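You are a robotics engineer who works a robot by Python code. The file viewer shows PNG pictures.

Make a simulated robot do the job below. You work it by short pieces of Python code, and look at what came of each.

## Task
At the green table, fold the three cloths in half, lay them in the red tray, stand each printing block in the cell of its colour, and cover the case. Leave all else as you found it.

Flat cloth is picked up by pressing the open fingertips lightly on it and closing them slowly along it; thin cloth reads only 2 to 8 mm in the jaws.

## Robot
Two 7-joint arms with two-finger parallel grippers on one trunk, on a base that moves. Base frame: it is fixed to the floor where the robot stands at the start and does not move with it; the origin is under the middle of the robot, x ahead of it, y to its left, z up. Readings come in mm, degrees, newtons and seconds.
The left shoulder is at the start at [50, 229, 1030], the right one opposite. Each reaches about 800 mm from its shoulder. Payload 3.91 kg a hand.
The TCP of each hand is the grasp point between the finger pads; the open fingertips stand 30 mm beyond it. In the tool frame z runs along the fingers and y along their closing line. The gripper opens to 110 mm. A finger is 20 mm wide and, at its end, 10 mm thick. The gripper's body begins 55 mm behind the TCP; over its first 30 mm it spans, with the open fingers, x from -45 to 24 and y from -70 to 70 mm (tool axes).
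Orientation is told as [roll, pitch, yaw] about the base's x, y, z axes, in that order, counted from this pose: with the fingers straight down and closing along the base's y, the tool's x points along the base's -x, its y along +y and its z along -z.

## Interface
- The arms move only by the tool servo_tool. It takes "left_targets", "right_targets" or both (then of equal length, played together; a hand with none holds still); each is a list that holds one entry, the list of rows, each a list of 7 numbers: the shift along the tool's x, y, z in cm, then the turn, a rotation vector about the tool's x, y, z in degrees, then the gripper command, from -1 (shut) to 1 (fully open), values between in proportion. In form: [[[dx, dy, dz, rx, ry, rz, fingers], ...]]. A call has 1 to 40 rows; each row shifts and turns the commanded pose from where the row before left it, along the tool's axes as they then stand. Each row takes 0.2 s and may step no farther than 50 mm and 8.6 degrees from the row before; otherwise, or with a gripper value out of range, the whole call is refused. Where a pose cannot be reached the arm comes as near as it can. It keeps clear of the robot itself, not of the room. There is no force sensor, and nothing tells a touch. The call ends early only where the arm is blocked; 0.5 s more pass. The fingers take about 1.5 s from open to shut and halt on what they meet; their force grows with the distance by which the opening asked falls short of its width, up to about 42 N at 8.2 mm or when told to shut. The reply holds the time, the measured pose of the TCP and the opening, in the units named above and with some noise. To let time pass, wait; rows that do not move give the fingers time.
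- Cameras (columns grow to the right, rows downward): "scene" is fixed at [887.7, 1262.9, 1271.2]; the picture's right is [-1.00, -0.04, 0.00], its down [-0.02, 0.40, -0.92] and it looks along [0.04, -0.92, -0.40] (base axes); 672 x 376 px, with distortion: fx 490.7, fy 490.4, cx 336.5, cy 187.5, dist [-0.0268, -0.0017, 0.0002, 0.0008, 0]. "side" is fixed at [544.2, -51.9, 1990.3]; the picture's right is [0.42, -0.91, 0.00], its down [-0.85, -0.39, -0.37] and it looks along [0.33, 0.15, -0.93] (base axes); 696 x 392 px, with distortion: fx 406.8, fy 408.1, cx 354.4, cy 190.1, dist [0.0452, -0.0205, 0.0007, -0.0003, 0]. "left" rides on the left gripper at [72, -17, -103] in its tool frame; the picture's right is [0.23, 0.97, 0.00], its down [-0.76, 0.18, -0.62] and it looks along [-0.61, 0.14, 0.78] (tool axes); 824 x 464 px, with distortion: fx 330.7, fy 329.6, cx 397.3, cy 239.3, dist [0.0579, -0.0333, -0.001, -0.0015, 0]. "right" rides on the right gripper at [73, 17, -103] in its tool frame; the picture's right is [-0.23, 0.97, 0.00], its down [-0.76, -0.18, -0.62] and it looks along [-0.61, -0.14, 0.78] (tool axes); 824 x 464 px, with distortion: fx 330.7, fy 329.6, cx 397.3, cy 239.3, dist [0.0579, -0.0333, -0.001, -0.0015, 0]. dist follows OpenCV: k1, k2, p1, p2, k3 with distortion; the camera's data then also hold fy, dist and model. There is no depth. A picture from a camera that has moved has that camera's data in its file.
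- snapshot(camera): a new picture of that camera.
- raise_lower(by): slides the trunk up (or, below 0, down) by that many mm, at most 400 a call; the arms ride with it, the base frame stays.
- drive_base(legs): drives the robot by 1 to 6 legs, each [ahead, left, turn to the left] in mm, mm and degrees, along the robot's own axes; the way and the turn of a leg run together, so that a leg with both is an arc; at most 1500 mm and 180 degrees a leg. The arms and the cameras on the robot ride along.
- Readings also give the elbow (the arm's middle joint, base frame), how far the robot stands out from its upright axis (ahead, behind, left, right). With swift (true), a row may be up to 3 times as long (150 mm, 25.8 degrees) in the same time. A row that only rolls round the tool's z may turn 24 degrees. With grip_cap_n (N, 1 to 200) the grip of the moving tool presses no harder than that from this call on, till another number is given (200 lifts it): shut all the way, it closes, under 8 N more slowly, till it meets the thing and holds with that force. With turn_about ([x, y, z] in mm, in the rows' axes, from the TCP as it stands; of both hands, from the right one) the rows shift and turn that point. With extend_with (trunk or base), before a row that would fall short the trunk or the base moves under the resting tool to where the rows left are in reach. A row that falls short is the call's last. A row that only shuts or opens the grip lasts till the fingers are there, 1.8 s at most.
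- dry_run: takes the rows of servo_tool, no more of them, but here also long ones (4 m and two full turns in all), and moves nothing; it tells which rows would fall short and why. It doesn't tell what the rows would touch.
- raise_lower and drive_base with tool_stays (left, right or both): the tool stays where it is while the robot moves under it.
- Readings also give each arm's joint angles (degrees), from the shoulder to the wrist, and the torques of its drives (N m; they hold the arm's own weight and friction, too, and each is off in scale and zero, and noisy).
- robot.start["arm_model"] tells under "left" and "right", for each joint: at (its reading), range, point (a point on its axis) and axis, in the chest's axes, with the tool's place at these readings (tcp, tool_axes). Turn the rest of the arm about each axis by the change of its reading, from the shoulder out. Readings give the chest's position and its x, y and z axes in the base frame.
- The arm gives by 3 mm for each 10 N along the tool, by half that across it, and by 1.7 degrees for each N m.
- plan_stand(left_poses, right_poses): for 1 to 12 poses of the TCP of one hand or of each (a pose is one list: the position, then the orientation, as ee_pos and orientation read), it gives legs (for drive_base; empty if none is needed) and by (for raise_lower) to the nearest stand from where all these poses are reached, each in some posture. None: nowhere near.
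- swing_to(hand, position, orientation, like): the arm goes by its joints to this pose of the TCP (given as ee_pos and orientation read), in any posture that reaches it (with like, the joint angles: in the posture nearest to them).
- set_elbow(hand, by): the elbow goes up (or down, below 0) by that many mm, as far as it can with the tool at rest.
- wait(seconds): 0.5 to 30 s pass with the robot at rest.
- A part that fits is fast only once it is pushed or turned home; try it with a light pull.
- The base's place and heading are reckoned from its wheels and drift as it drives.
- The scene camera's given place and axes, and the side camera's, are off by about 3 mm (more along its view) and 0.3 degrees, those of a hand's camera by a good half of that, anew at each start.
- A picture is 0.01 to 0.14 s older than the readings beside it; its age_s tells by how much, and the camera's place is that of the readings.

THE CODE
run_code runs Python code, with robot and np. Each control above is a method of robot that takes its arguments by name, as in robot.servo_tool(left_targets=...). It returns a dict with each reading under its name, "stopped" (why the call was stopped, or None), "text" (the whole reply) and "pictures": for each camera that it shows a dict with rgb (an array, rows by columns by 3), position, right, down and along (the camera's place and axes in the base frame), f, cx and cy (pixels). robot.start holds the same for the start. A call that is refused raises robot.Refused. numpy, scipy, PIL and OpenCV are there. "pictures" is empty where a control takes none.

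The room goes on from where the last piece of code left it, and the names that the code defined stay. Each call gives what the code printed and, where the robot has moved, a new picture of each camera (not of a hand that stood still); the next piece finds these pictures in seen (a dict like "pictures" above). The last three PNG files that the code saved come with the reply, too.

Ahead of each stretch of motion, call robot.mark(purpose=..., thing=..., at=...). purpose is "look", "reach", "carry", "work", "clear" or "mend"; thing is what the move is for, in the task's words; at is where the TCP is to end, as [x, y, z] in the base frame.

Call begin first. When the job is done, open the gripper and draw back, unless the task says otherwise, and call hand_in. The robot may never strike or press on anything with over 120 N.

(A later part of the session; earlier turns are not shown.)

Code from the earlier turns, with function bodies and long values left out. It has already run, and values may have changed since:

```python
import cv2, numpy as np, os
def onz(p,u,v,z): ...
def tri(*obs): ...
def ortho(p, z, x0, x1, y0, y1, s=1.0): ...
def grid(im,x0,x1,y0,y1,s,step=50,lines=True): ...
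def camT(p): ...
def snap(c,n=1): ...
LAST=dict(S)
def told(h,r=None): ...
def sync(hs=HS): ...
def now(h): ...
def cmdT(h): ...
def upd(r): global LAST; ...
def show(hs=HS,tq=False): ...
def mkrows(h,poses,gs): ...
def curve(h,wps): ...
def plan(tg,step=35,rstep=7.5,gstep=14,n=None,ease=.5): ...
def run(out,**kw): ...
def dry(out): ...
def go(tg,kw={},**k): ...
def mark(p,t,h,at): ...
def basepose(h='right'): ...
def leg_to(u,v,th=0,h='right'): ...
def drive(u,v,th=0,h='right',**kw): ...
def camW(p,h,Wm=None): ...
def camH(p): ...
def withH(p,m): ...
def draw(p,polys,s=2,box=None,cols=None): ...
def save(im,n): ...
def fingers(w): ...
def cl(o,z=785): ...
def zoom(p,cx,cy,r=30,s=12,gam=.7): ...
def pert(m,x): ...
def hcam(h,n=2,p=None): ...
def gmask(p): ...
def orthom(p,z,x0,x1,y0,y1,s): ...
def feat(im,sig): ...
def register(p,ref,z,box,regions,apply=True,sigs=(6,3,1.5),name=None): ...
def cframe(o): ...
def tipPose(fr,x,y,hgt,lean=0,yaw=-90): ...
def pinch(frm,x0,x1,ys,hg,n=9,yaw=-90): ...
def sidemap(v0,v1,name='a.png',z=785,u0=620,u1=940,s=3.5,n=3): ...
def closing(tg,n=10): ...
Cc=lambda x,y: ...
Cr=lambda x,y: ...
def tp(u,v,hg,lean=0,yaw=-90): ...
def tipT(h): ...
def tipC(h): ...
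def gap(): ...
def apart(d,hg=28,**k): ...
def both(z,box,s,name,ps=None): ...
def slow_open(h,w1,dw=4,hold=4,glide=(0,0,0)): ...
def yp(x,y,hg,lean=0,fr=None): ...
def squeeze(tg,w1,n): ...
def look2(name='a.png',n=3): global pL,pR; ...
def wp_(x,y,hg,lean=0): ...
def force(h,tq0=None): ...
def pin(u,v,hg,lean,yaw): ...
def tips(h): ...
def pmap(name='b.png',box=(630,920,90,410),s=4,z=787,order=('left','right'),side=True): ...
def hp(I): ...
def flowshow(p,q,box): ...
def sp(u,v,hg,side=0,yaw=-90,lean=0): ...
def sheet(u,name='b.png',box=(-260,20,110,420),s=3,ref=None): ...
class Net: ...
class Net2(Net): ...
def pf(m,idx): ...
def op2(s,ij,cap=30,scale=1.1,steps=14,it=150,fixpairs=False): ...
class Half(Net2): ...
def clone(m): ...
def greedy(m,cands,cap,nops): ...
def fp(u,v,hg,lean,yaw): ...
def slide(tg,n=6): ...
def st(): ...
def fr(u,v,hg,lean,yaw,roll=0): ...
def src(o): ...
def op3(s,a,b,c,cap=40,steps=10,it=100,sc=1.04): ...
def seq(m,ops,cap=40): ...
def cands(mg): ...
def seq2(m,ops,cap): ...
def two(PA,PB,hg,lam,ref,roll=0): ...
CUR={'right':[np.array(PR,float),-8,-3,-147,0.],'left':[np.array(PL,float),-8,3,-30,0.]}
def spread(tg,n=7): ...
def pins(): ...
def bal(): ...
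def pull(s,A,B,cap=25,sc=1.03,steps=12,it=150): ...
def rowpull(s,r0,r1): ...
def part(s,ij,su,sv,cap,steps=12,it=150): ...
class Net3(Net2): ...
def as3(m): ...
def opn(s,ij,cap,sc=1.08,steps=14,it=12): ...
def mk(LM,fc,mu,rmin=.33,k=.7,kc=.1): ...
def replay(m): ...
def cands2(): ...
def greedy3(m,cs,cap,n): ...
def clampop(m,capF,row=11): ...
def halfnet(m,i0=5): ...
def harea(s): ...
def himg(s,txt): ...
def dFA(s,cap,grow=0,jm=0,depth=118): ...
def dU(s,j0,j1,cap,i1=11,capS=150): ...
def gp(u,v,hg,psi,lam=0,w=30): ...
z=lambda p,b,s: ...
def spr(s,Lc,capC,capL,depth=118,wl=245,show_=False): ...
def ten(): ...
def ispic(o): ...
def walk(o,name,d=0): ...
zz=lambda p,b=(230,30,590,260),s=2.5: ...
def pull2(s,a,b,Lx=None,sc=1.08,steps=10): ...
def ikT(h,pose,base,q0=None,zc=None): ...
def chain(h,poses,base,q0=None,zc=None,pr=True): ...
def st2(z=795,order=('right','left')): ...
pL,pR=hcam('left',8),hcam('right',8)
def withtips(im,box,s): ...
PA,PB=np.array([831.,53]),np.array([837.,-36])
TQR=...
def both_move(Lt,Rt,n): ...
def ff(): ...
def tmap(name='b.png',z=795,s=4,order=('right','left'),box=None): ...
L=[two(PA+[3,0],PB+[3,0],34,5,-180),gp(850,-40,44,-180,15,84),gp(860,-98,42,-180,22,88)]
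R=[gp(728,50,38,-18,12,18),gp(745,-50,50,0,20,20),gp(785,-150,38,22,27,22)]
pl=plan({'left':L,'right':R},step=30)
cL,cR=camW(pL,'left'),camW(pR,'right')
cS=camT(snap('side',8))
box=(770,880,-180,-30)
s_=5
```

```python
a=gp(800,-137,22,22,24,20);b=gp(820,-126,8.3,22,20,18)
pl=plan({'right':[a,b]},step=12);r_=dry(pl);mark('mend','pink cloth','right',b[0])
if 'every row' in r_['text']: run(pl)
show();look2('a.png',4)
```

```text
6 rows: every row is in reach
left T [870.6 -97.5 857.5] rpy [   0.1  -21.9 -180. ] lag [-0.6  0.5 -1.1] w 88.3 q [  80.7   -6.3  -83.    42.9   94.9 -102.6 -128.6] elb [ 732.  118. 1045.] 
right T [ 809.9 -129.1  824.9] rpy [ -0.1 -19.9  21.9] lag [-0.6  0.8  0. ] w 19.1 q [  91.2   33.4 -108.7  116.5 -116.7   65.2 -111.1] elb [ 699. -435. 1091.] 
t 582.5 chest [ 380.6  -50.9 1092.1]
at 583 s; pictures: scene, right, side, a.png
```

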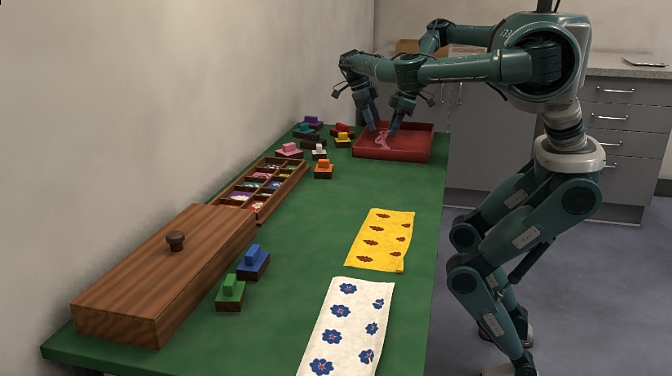

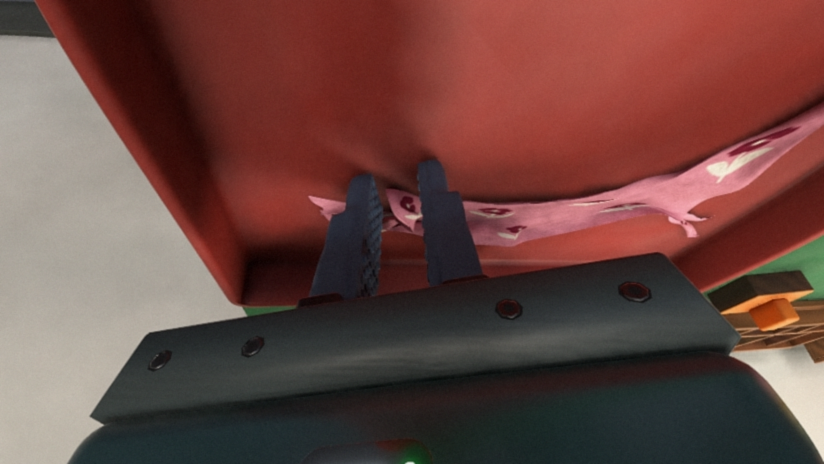

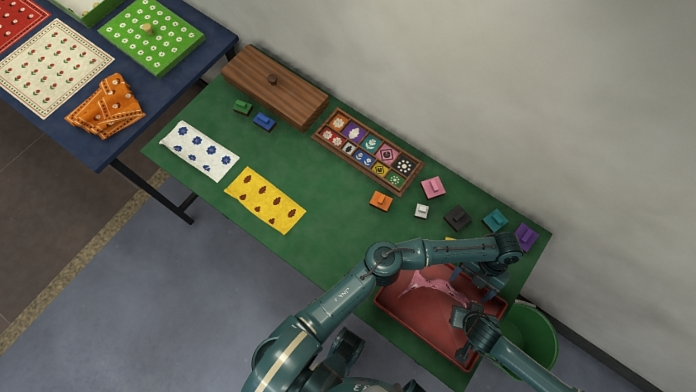

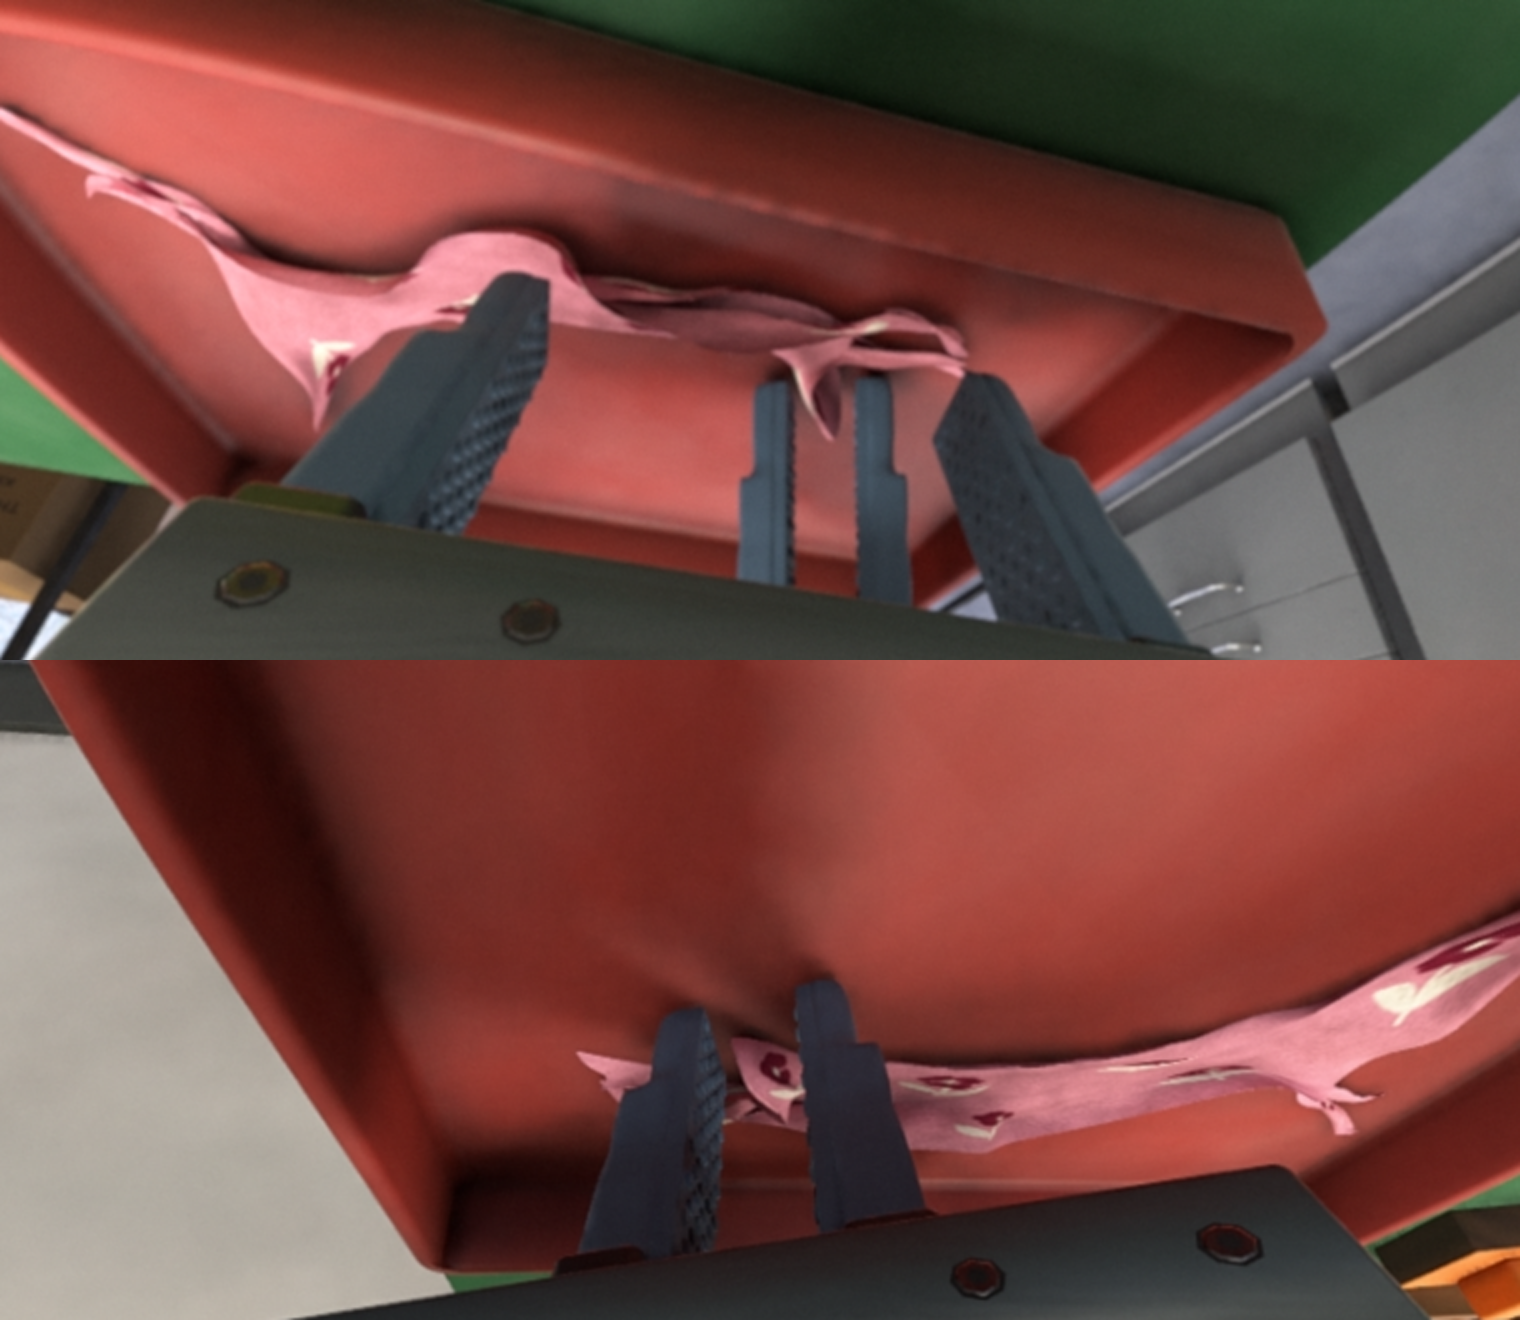

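```python
slide({'right':gp(822.5,-125,8.2,22,19,14)},n=1);closing({'right':gp(822.5,-125,8.2,22,19)[:2]},n=4);print(LAST['right_width'])
if LAST['right_width']>1.4:
    Lp=two((846,-60),(843,-150),32,12,-180)
    pl=plan({'right':[gp(821,-129,8.6,10,30,0),gp(819,-133,8.6,0,39,0)],'left':[gp(858,-100,41,-180,21,86),Lp]},step=10,rstep=5);r_=dry(pl)
    if 'every row' in r_['text']: run(pl)
show();look2('a.png',5)
cL,cR=camW(pL,'left'),camW(pR,'right');box=(790,880,-195,-30);s_=6
save(np.vstack([withtips(grid(ortho(c_,797,*box,s_),*box,s_,10),box,s_) for c_ in (cL,cR)]),'b.png')
```

```text
STOPPED: stopped in row 4 (right hand): the arm was blocked; the commanded pose is now the measured one
clock: 585.1
left_ee_pos: [833.3, -273.8, 851.5]
left_orientation: [0.1, -21.9, 168.7]
left_width: 88.3
left_joint angles: [80.7, -6.3, -83.0, 42.9, 94.9, -102.6, -128.6]
left_joint torques: [16.35, -1.66, 3.75, 1.36, 0.24, -0.37, 0.3]
left_elbow: [740.1, -35.0, 1039.0]
right_ee_pos: [764.9, -297.6, 819.1]
right_orientation: [0.0, -19.1, 9.7]
right_width: 1.6
right_joint angles: [91.3, 33.0, -108.4, 115.3, -115.2, 65.2, -112.3]
right_joint torques: [9.15, 0.23, 5.1, 0.29, -0.26, -0.07, 0.02]
right_elbow: [591.0, -572.9, 1086.0]
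right joints allow a turn about the tool's z of: [330.0, -70.0]
trunk travel left (down, up): [-306.0, 197.0]
robot x, y, heading: [357.5, -127.8, -12.1]
stands out: [630.0, 300.0, 300.0, 450.0]
chest position: [358.9, -131.7, 1086.0]
chest axes: [[0.9774, -0.2116, 0.0], [0.2116, 0.9774, 0.0001], [0.0, -0.0001, 1.0]]
stopped in row 4 (right hand): the arm was blocked; the commanded pose is now the measured one
Traceback (most recent call last):
  File "code191", line 1, in <module>
    slide({'right':gp(822.5,-125,8.2,22,19,14)},n=1);closing({'right':gp(822.5,-125,8.2,22,19)[:2]},n=4);print(LAST['right_width'])
                                                     ~~~~~~~^^^^^^^^^^^^^^^^^^^^^^^^^^^^^^^^^^^^^^^^^^^^
  File "code26", line 11, in closing
    return run(out)
  File "code7", line 57, in run
    raise RuntimeError('stopped')
RuntimeError: stopped
at 585 s; pictures: scene, right, side
```

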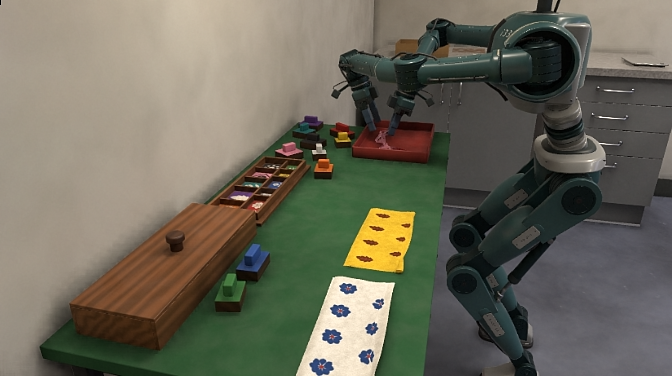

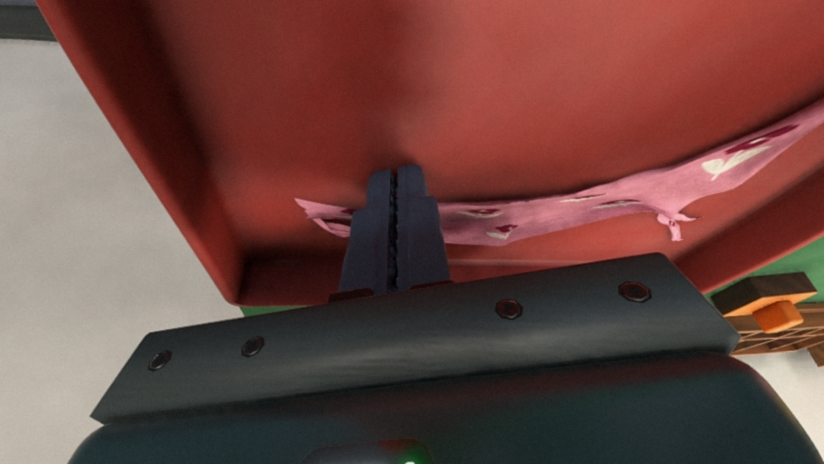

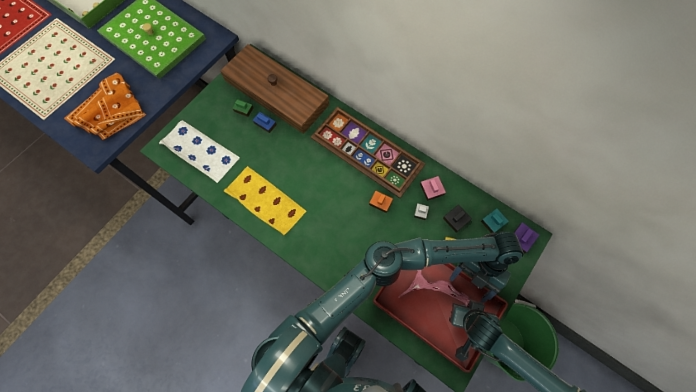

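```python
show();print(force('right',TQR))
Lp=two((846,-60),(843,-150),32,12,-180)
pl=plan({'right':[gp(821,-129,8.6,10,30,0),gp(819,-133,8.6,0,39,0)],'left':[gp(860,-99,42,-180,22,86),Lp]},step=10,rstep=5);r_=dry(pl)
if 'every row' in r_['text']: run(pl)
show();look2('a.png',5)
cL,cR=camW(pL,'left'),camW(pR,'right');box=(790,880,-195,-30);s_=6
save(np.vstack([withtips(grid(ortho(c_,797,*box,s_),*box,s_,10),box,s_) for c_ in (cL,cR)]),'b.png')
```

```text
left T [870.7 -97.5 857.5] rpy [   0.1  -21.9 -180. ] lag [-0.5  0.5 -1.1] w 88.3 q [  80.7   -6.3  -83.    42.9   94.9 -102.6 -128.6] elb [ 732.  118. 1045.] 
right T [ 812.3 -128.2  825.2] rpy [  0.  -19.1  21.8] lag [0. 0. 0.] w 1.6 q [  91.3   33.  -108.4  115.3 -115.2   65.2 -112.3] elb [ 700. -434. 1092.] 
t 585.1 chest [ 380.6  -51.  1092.1]
[-0.8  0.3 -1.8]
7 rows: every row is in reach
left T [ 850.6 -105.5  847.5] rpy [  0.2 -12.1 178.1] lag [-0.1 -0.3 -0.9] w 81.2 q [  79.6    0.   -84.7   62.4   89.   -95.5 -118.4] elb [ 736.  152. 1038.] 
right T [ 800.7 -133.7  823.3] rpy [  0.4 -39.   -0. ] lag [ 0.5 -0.7  0.1] w 1.6 q [  84.3   30.4 -110.4  125.7 -147.1   82.8  -73.5] elb [ 705. -422. 1058.] 
t 587.5 chest [ 380.7  -50.9 1092.1]
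at 588 s; pictures: scene, right, left, side, a.png, b.png
```

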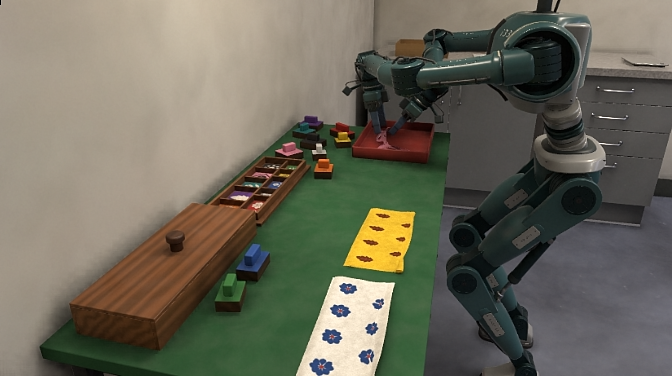

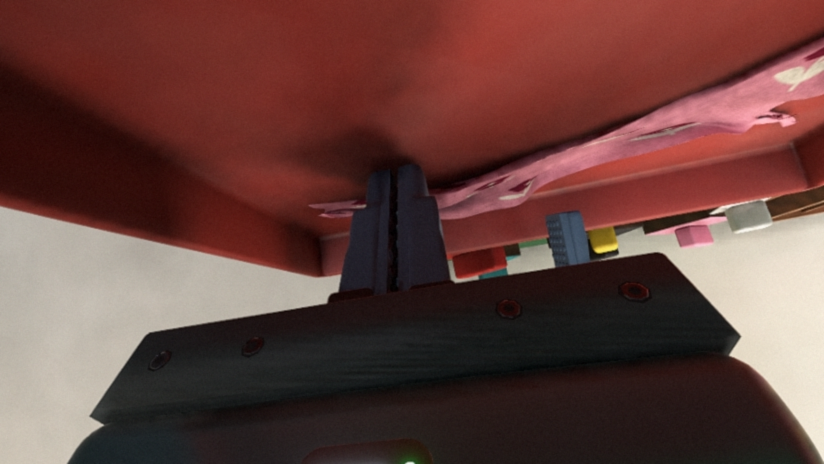

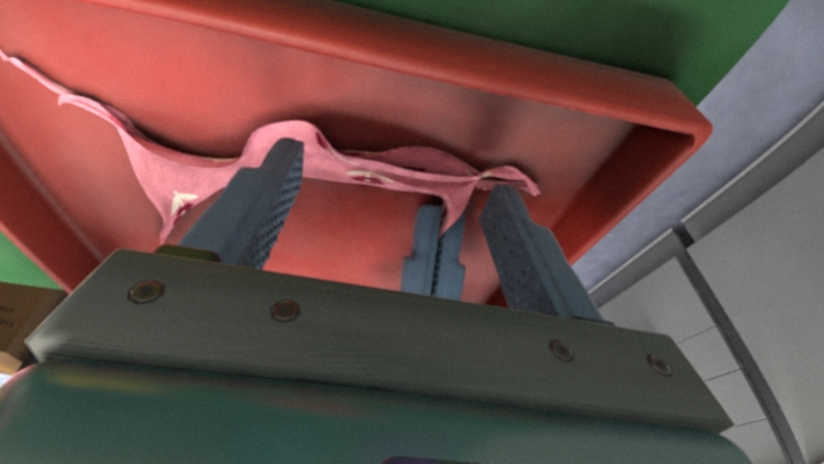

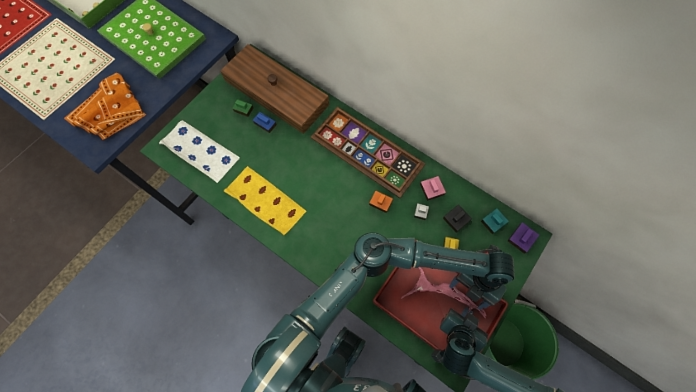

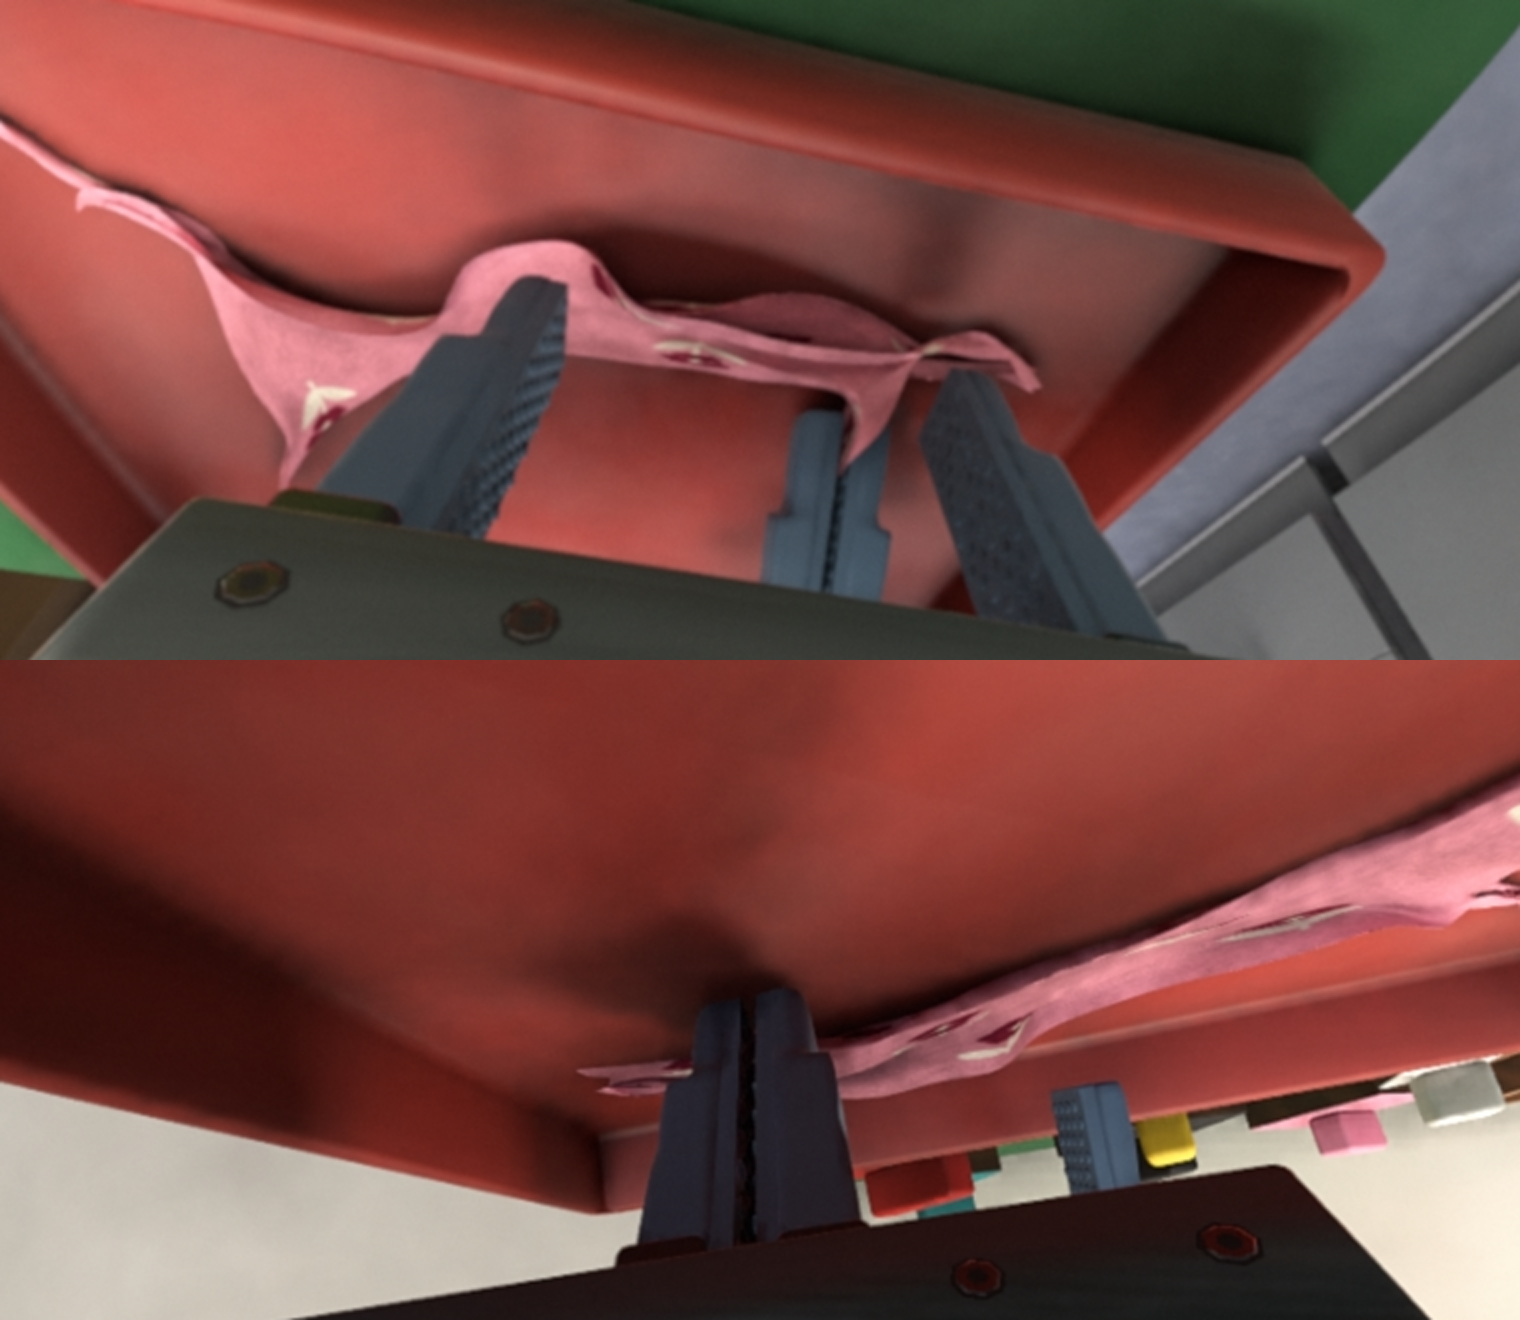

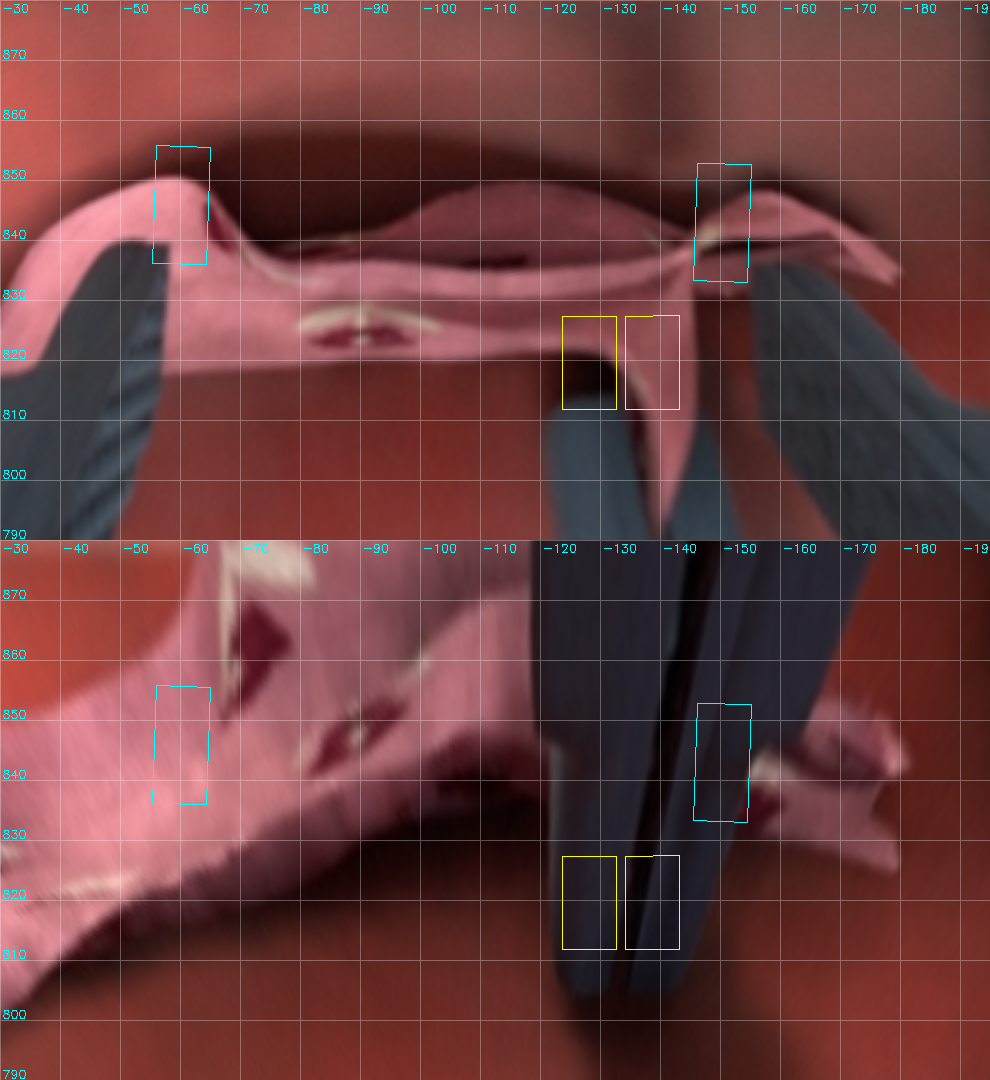

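```python
PA,PB=np.array([833.,-68]),np.array([839.,-161])
pl=plan({'right':[gp(818,-133,8.6,-2,39,0),gp(817,-133,8.6,-4,39,0)],'left':[two(PA,PB,24,16,-180),two(PA,PB,9,16,-180)]},step=10,rstep=5);r_=dry(pl)
if 'every row' in r_['text']:
    mark('mend','pink cloth','right',gp(797,-137,9,-2,39)[0])
    run(pl);TQL=np.array(LAST['left_joint torques']);TQR=np.array(LAST['right_joint torques'])
    CUR['left']=[np.array([PA,PB]),9,16,-180,0]
    spread({'left':([PA,PB],-6,15,0)},n=3);bal();ff()
    both_move(([PA,PB],-10,3,0),gp(797,-136,9,-3,39,0),5);bal();ff();look2('a.png',4)
```

```text
4 rows: every row is in reach
left +y finger higher than told to by deg -0.68 true roll -0.68 lag [-0.2 -0.5 13.5] w 84.4 84.7
right +y finger higher than told to by deg -0.08 true roll -0.08 lag [-0.6 -0.1  0.5] w 1.6 0.0
FL [-2.6  5.7 30.5] FR [-0.3 -2.2  2. ] wR 1.6
left +y finger higher than told to by deg -0.10 true roll -0.10 lag [-0.1 -1.3 18.3] w 84.4 84.7
right +y finger higher than told to by deg -0.31 true roll -0.31 lag [-0.4 -0.3  0. ] w 1.6 0
FL [-4.7  4.  37.2] FR [ 2.9 -2.1 -0.4] wR 1.6
at 592 s; pictures: scene, right, left, side, a.png
```

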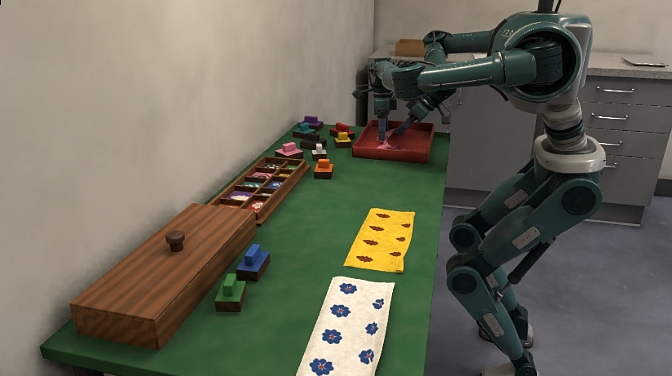

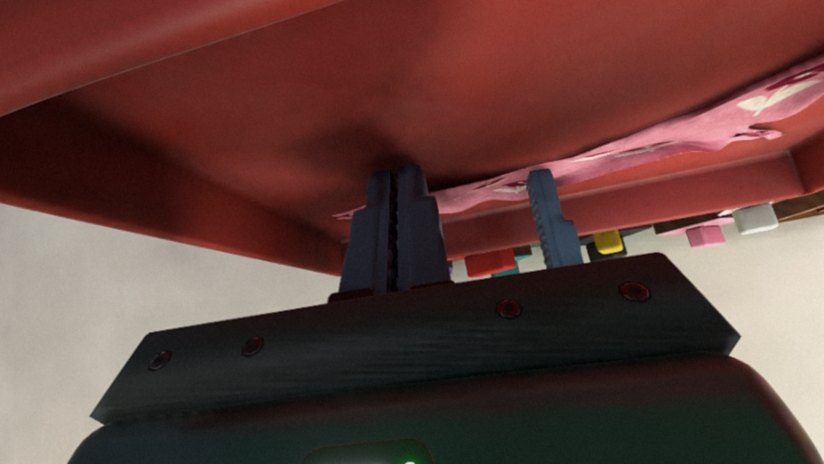

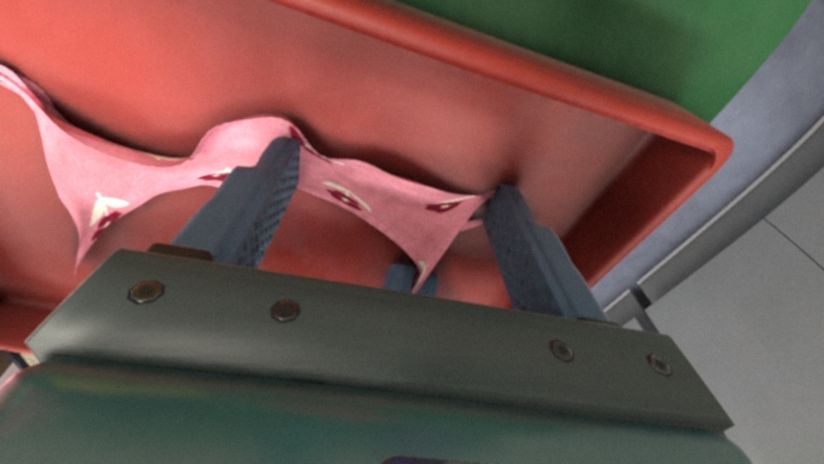

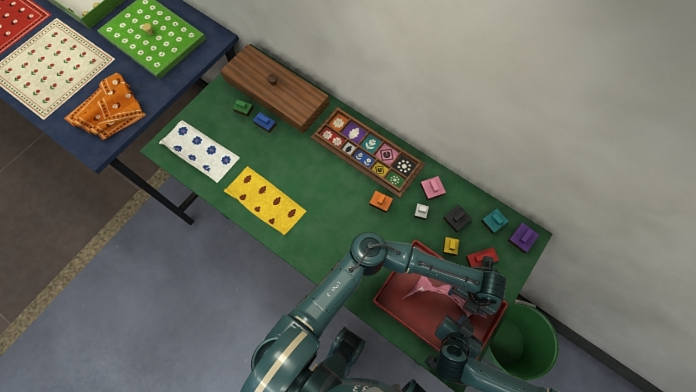

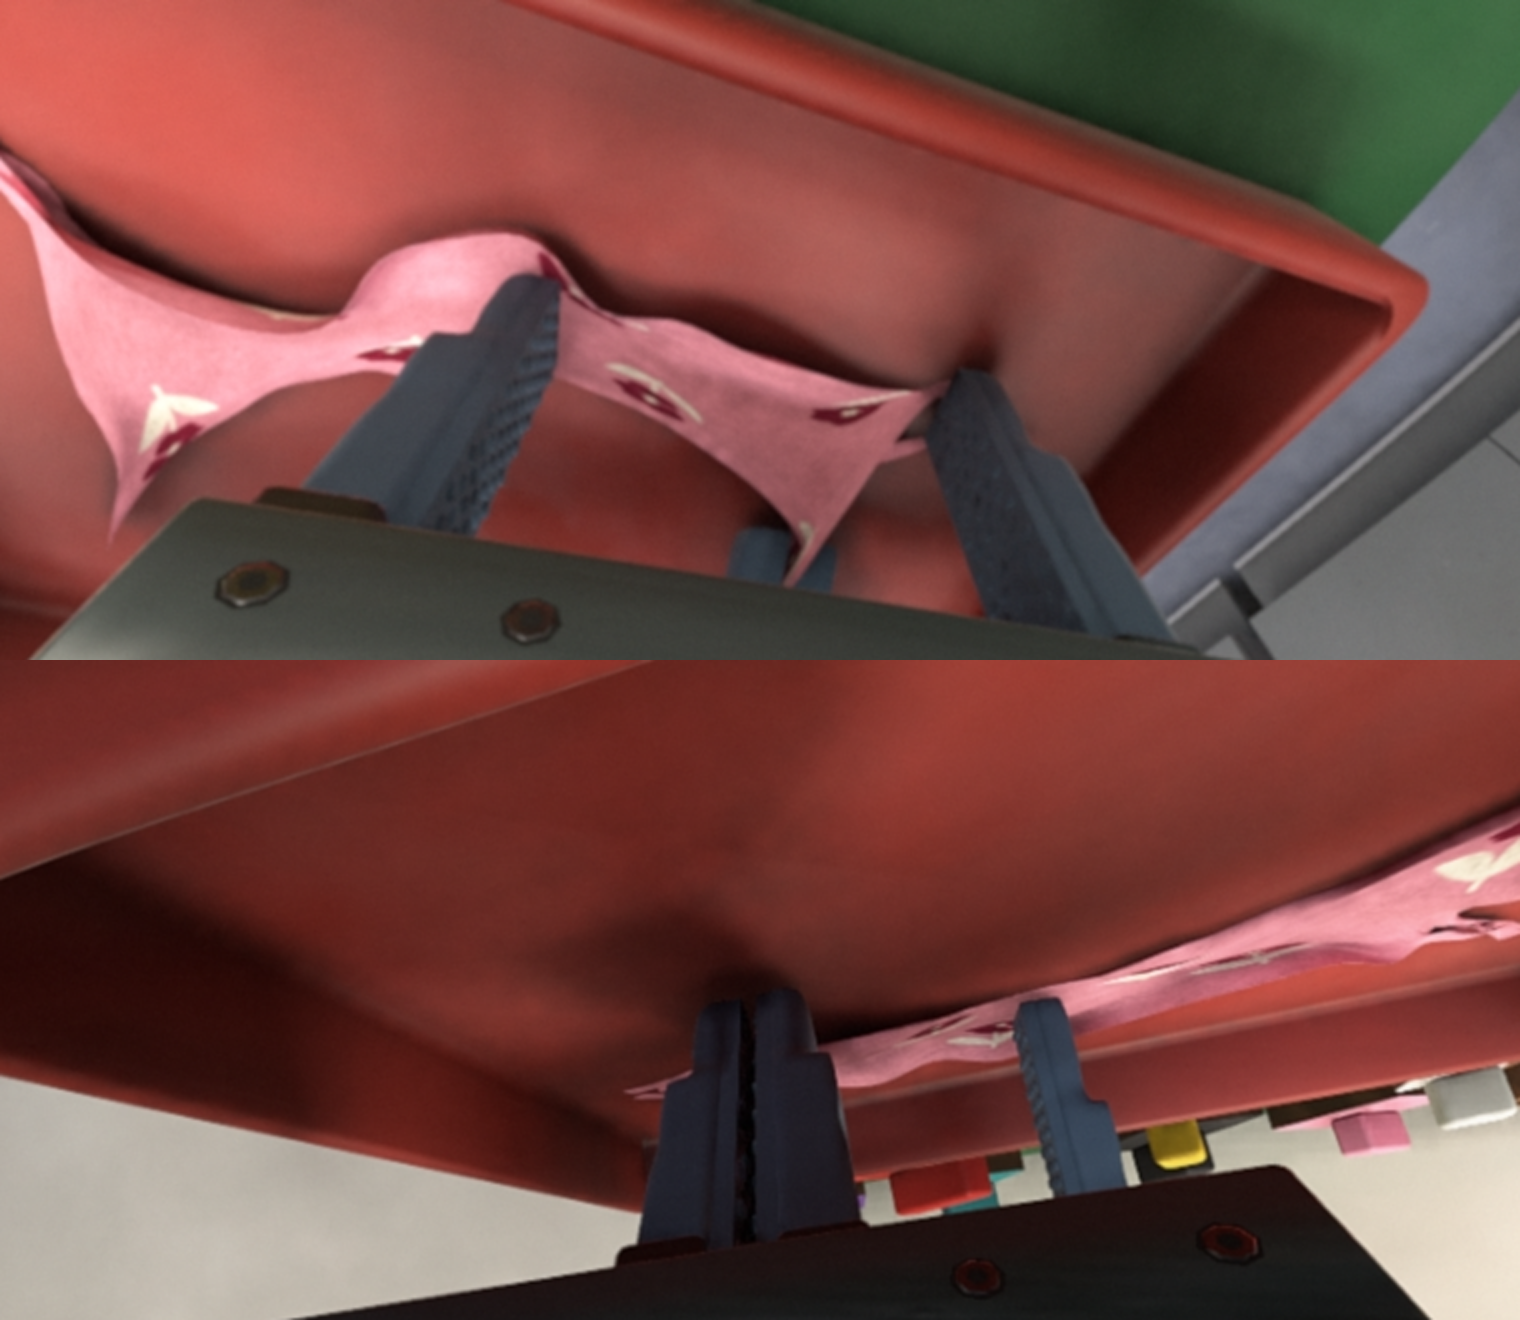

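```python
pL,pR=hcam('left',8),hcam('right',8);cL,cR=camW(pL,'left'),camW(pR,'right')
a=cv2.resize(pL['rgb'][160:270,420:560],None,fx=6,fy=6,interpolation=cv2.INTER_CUBIC)
b=cv2.resize(pR['rgb'][160:270,290:430],None,fx=6,fy=6,interpolation=cv2.INTER_CUBIC)
save(np.hstack([a,b]),'c.png')
box=(790,880,-195,-30);save(withtips(grid(ortho(cL,794,*box,6),*box,6,10),box,6),'b.png')
```

```text
at 593 s; pictures: c.png, b.png
```

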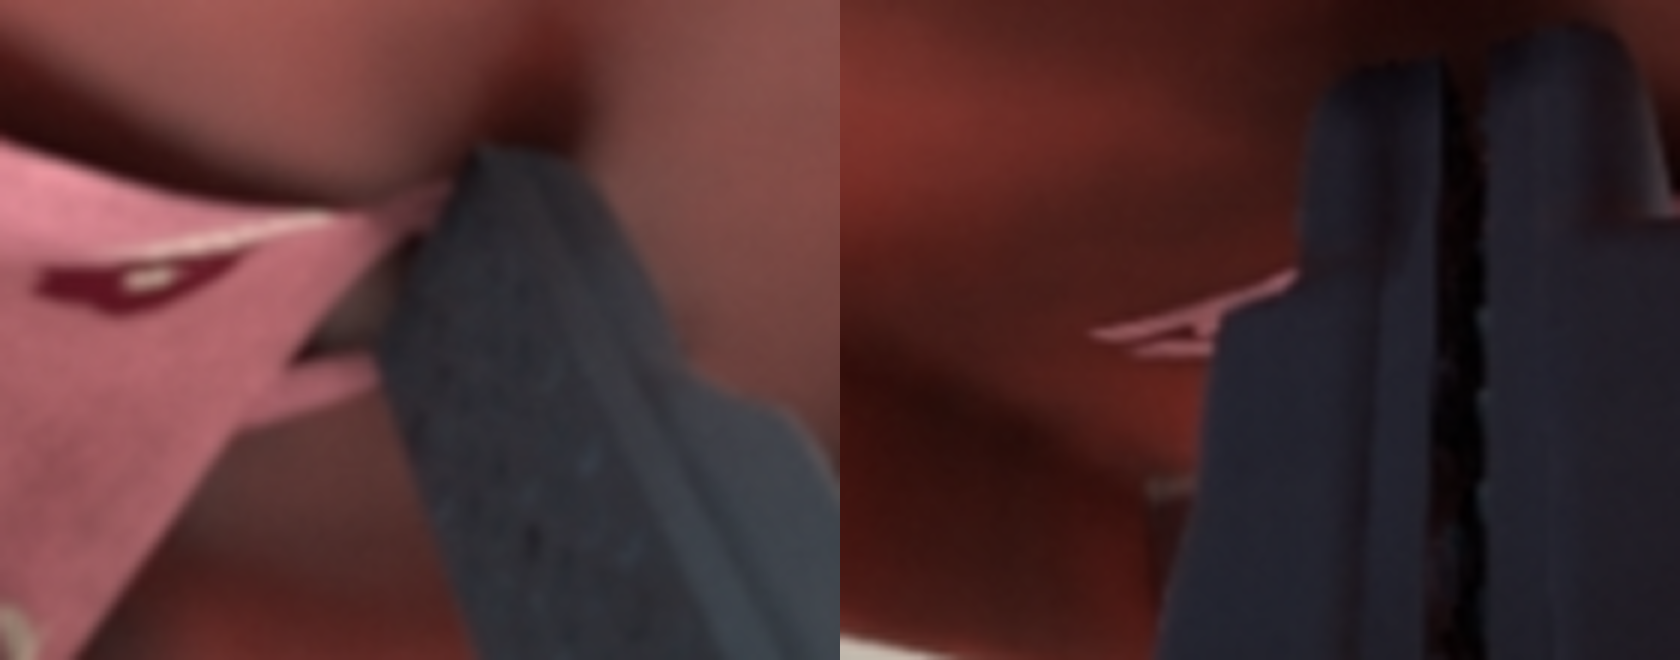

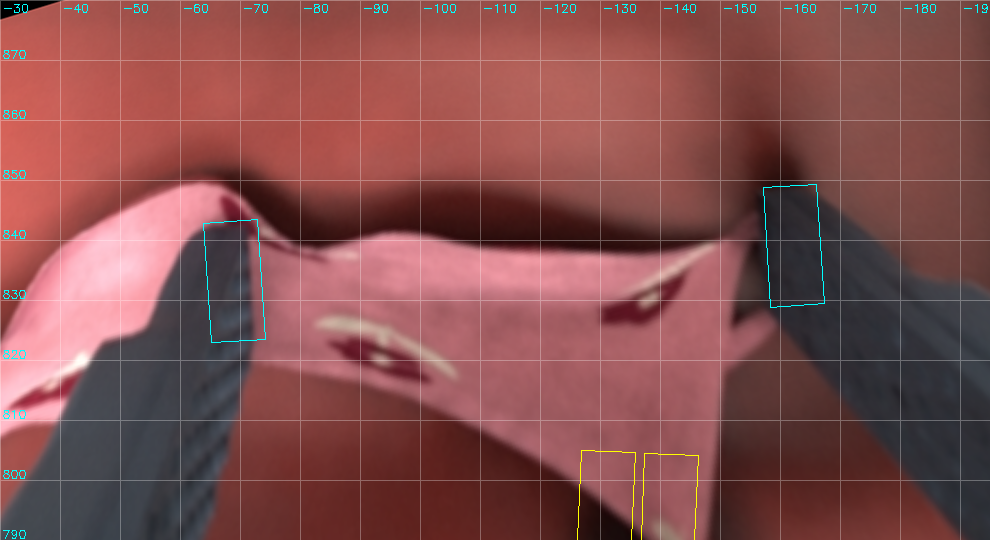

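```python
spread({'left':([PA,PB],6,3,3.2)},n=2)
PB=np.array([832.5,-161.5]);spread({'left':([PA,PB],6,3,3.2)},n=1);bal()
pL=hcam('left',6);cL=camW(pL,'left');box=(790,880,-195,-30);save(withtips(grid(ortho(cL,794,*box,6),*box,6,10),box,6),'b.png');look2('a.png')
```

```text
left +y finger higher than told to by deg -0.50 true roll 2.70 lag [ 0.4 -0.4  5. ] w 84.2 85.0
right +y finger higher than told to by deg -0.23 true roll -0.23 lag [ 0.2 -0.   0.5] w 1.6 0
at 595 s; pictures: scene, left, side, b.png, a.png
```

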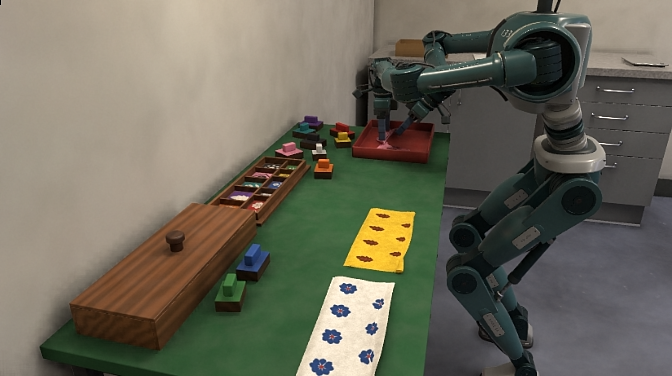

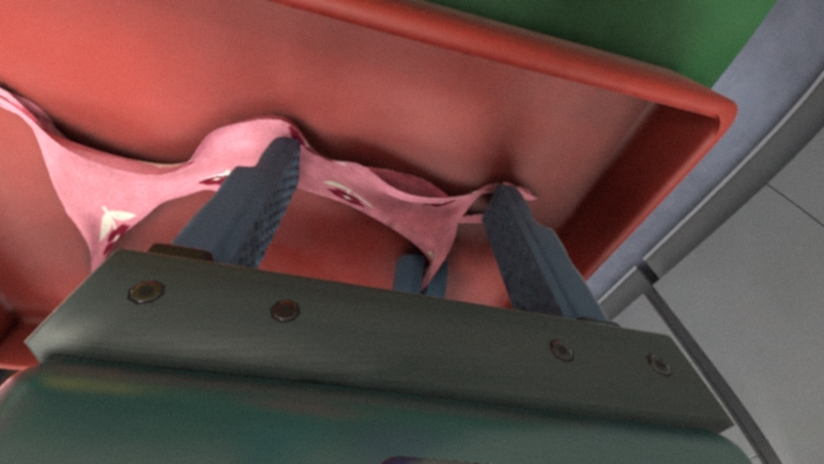

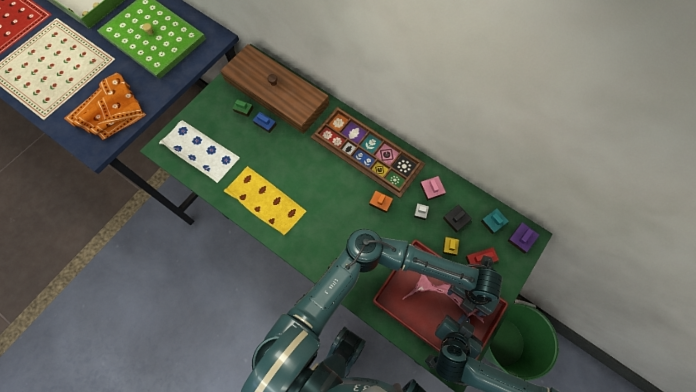

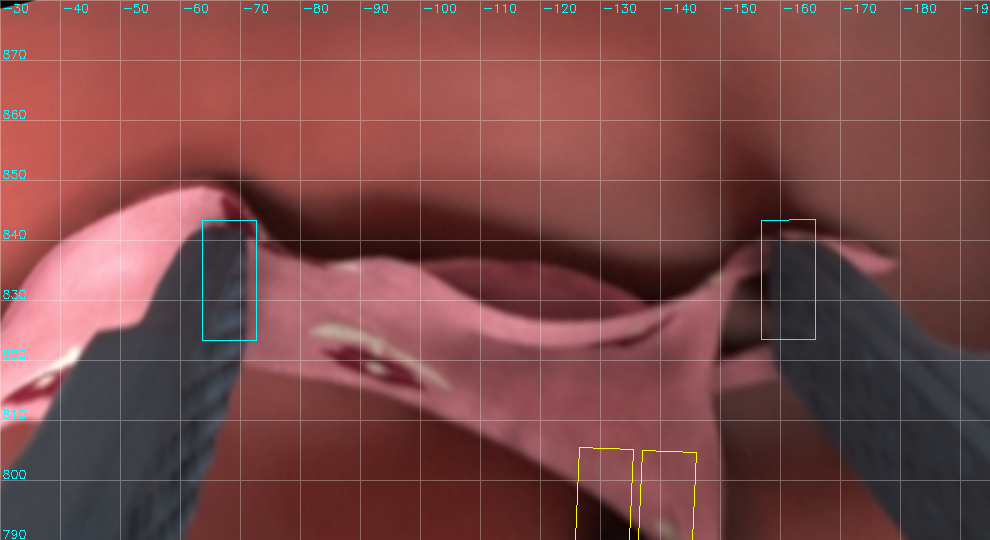

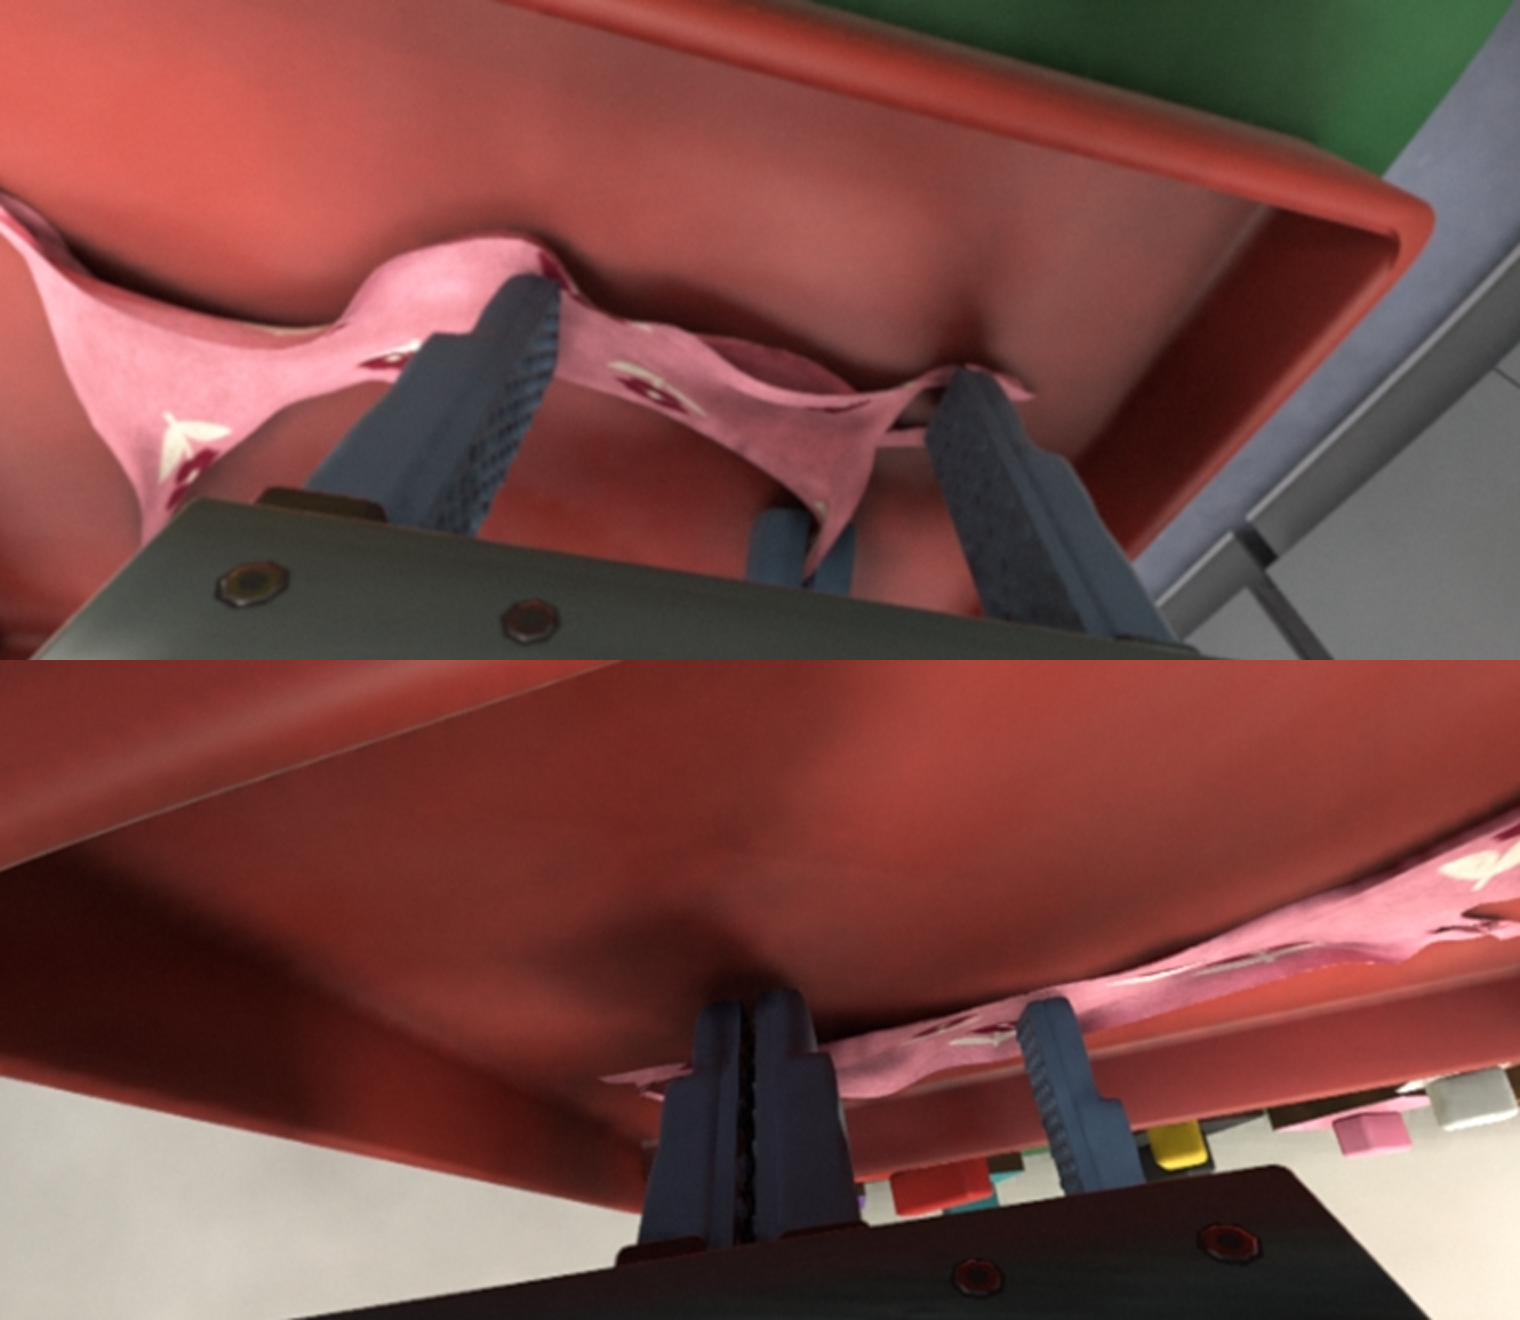

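```python
spread({'left':([PA,PB+[3,0]],10,5,8.5)},n=2)
PB=np.array([836.,-172]);spread({'left':([PA,PB],10.5,5,8.5)},n=2);bal()
look2('a.png',6);cL,cR=camW(pL,'left'),camW(pR,'right');save(np.vstack([withtips(grid(ortho(c_,795,*box,6),*box,6,10),box,6) for c_ in (cL,cR)]),'b.png')
```

```text
left +y finger higher than told to by deg -0.92 true roll 7.58 lag [0.2 0.5 5.3] w 95.0 95.5
right +y finger higher than told to by deg -0.31 true roll -0.31 lag [0.1 0.1 0.1] w 1.6 0
at 597 s; pictures: scene, left, side, a.png, b.png
```

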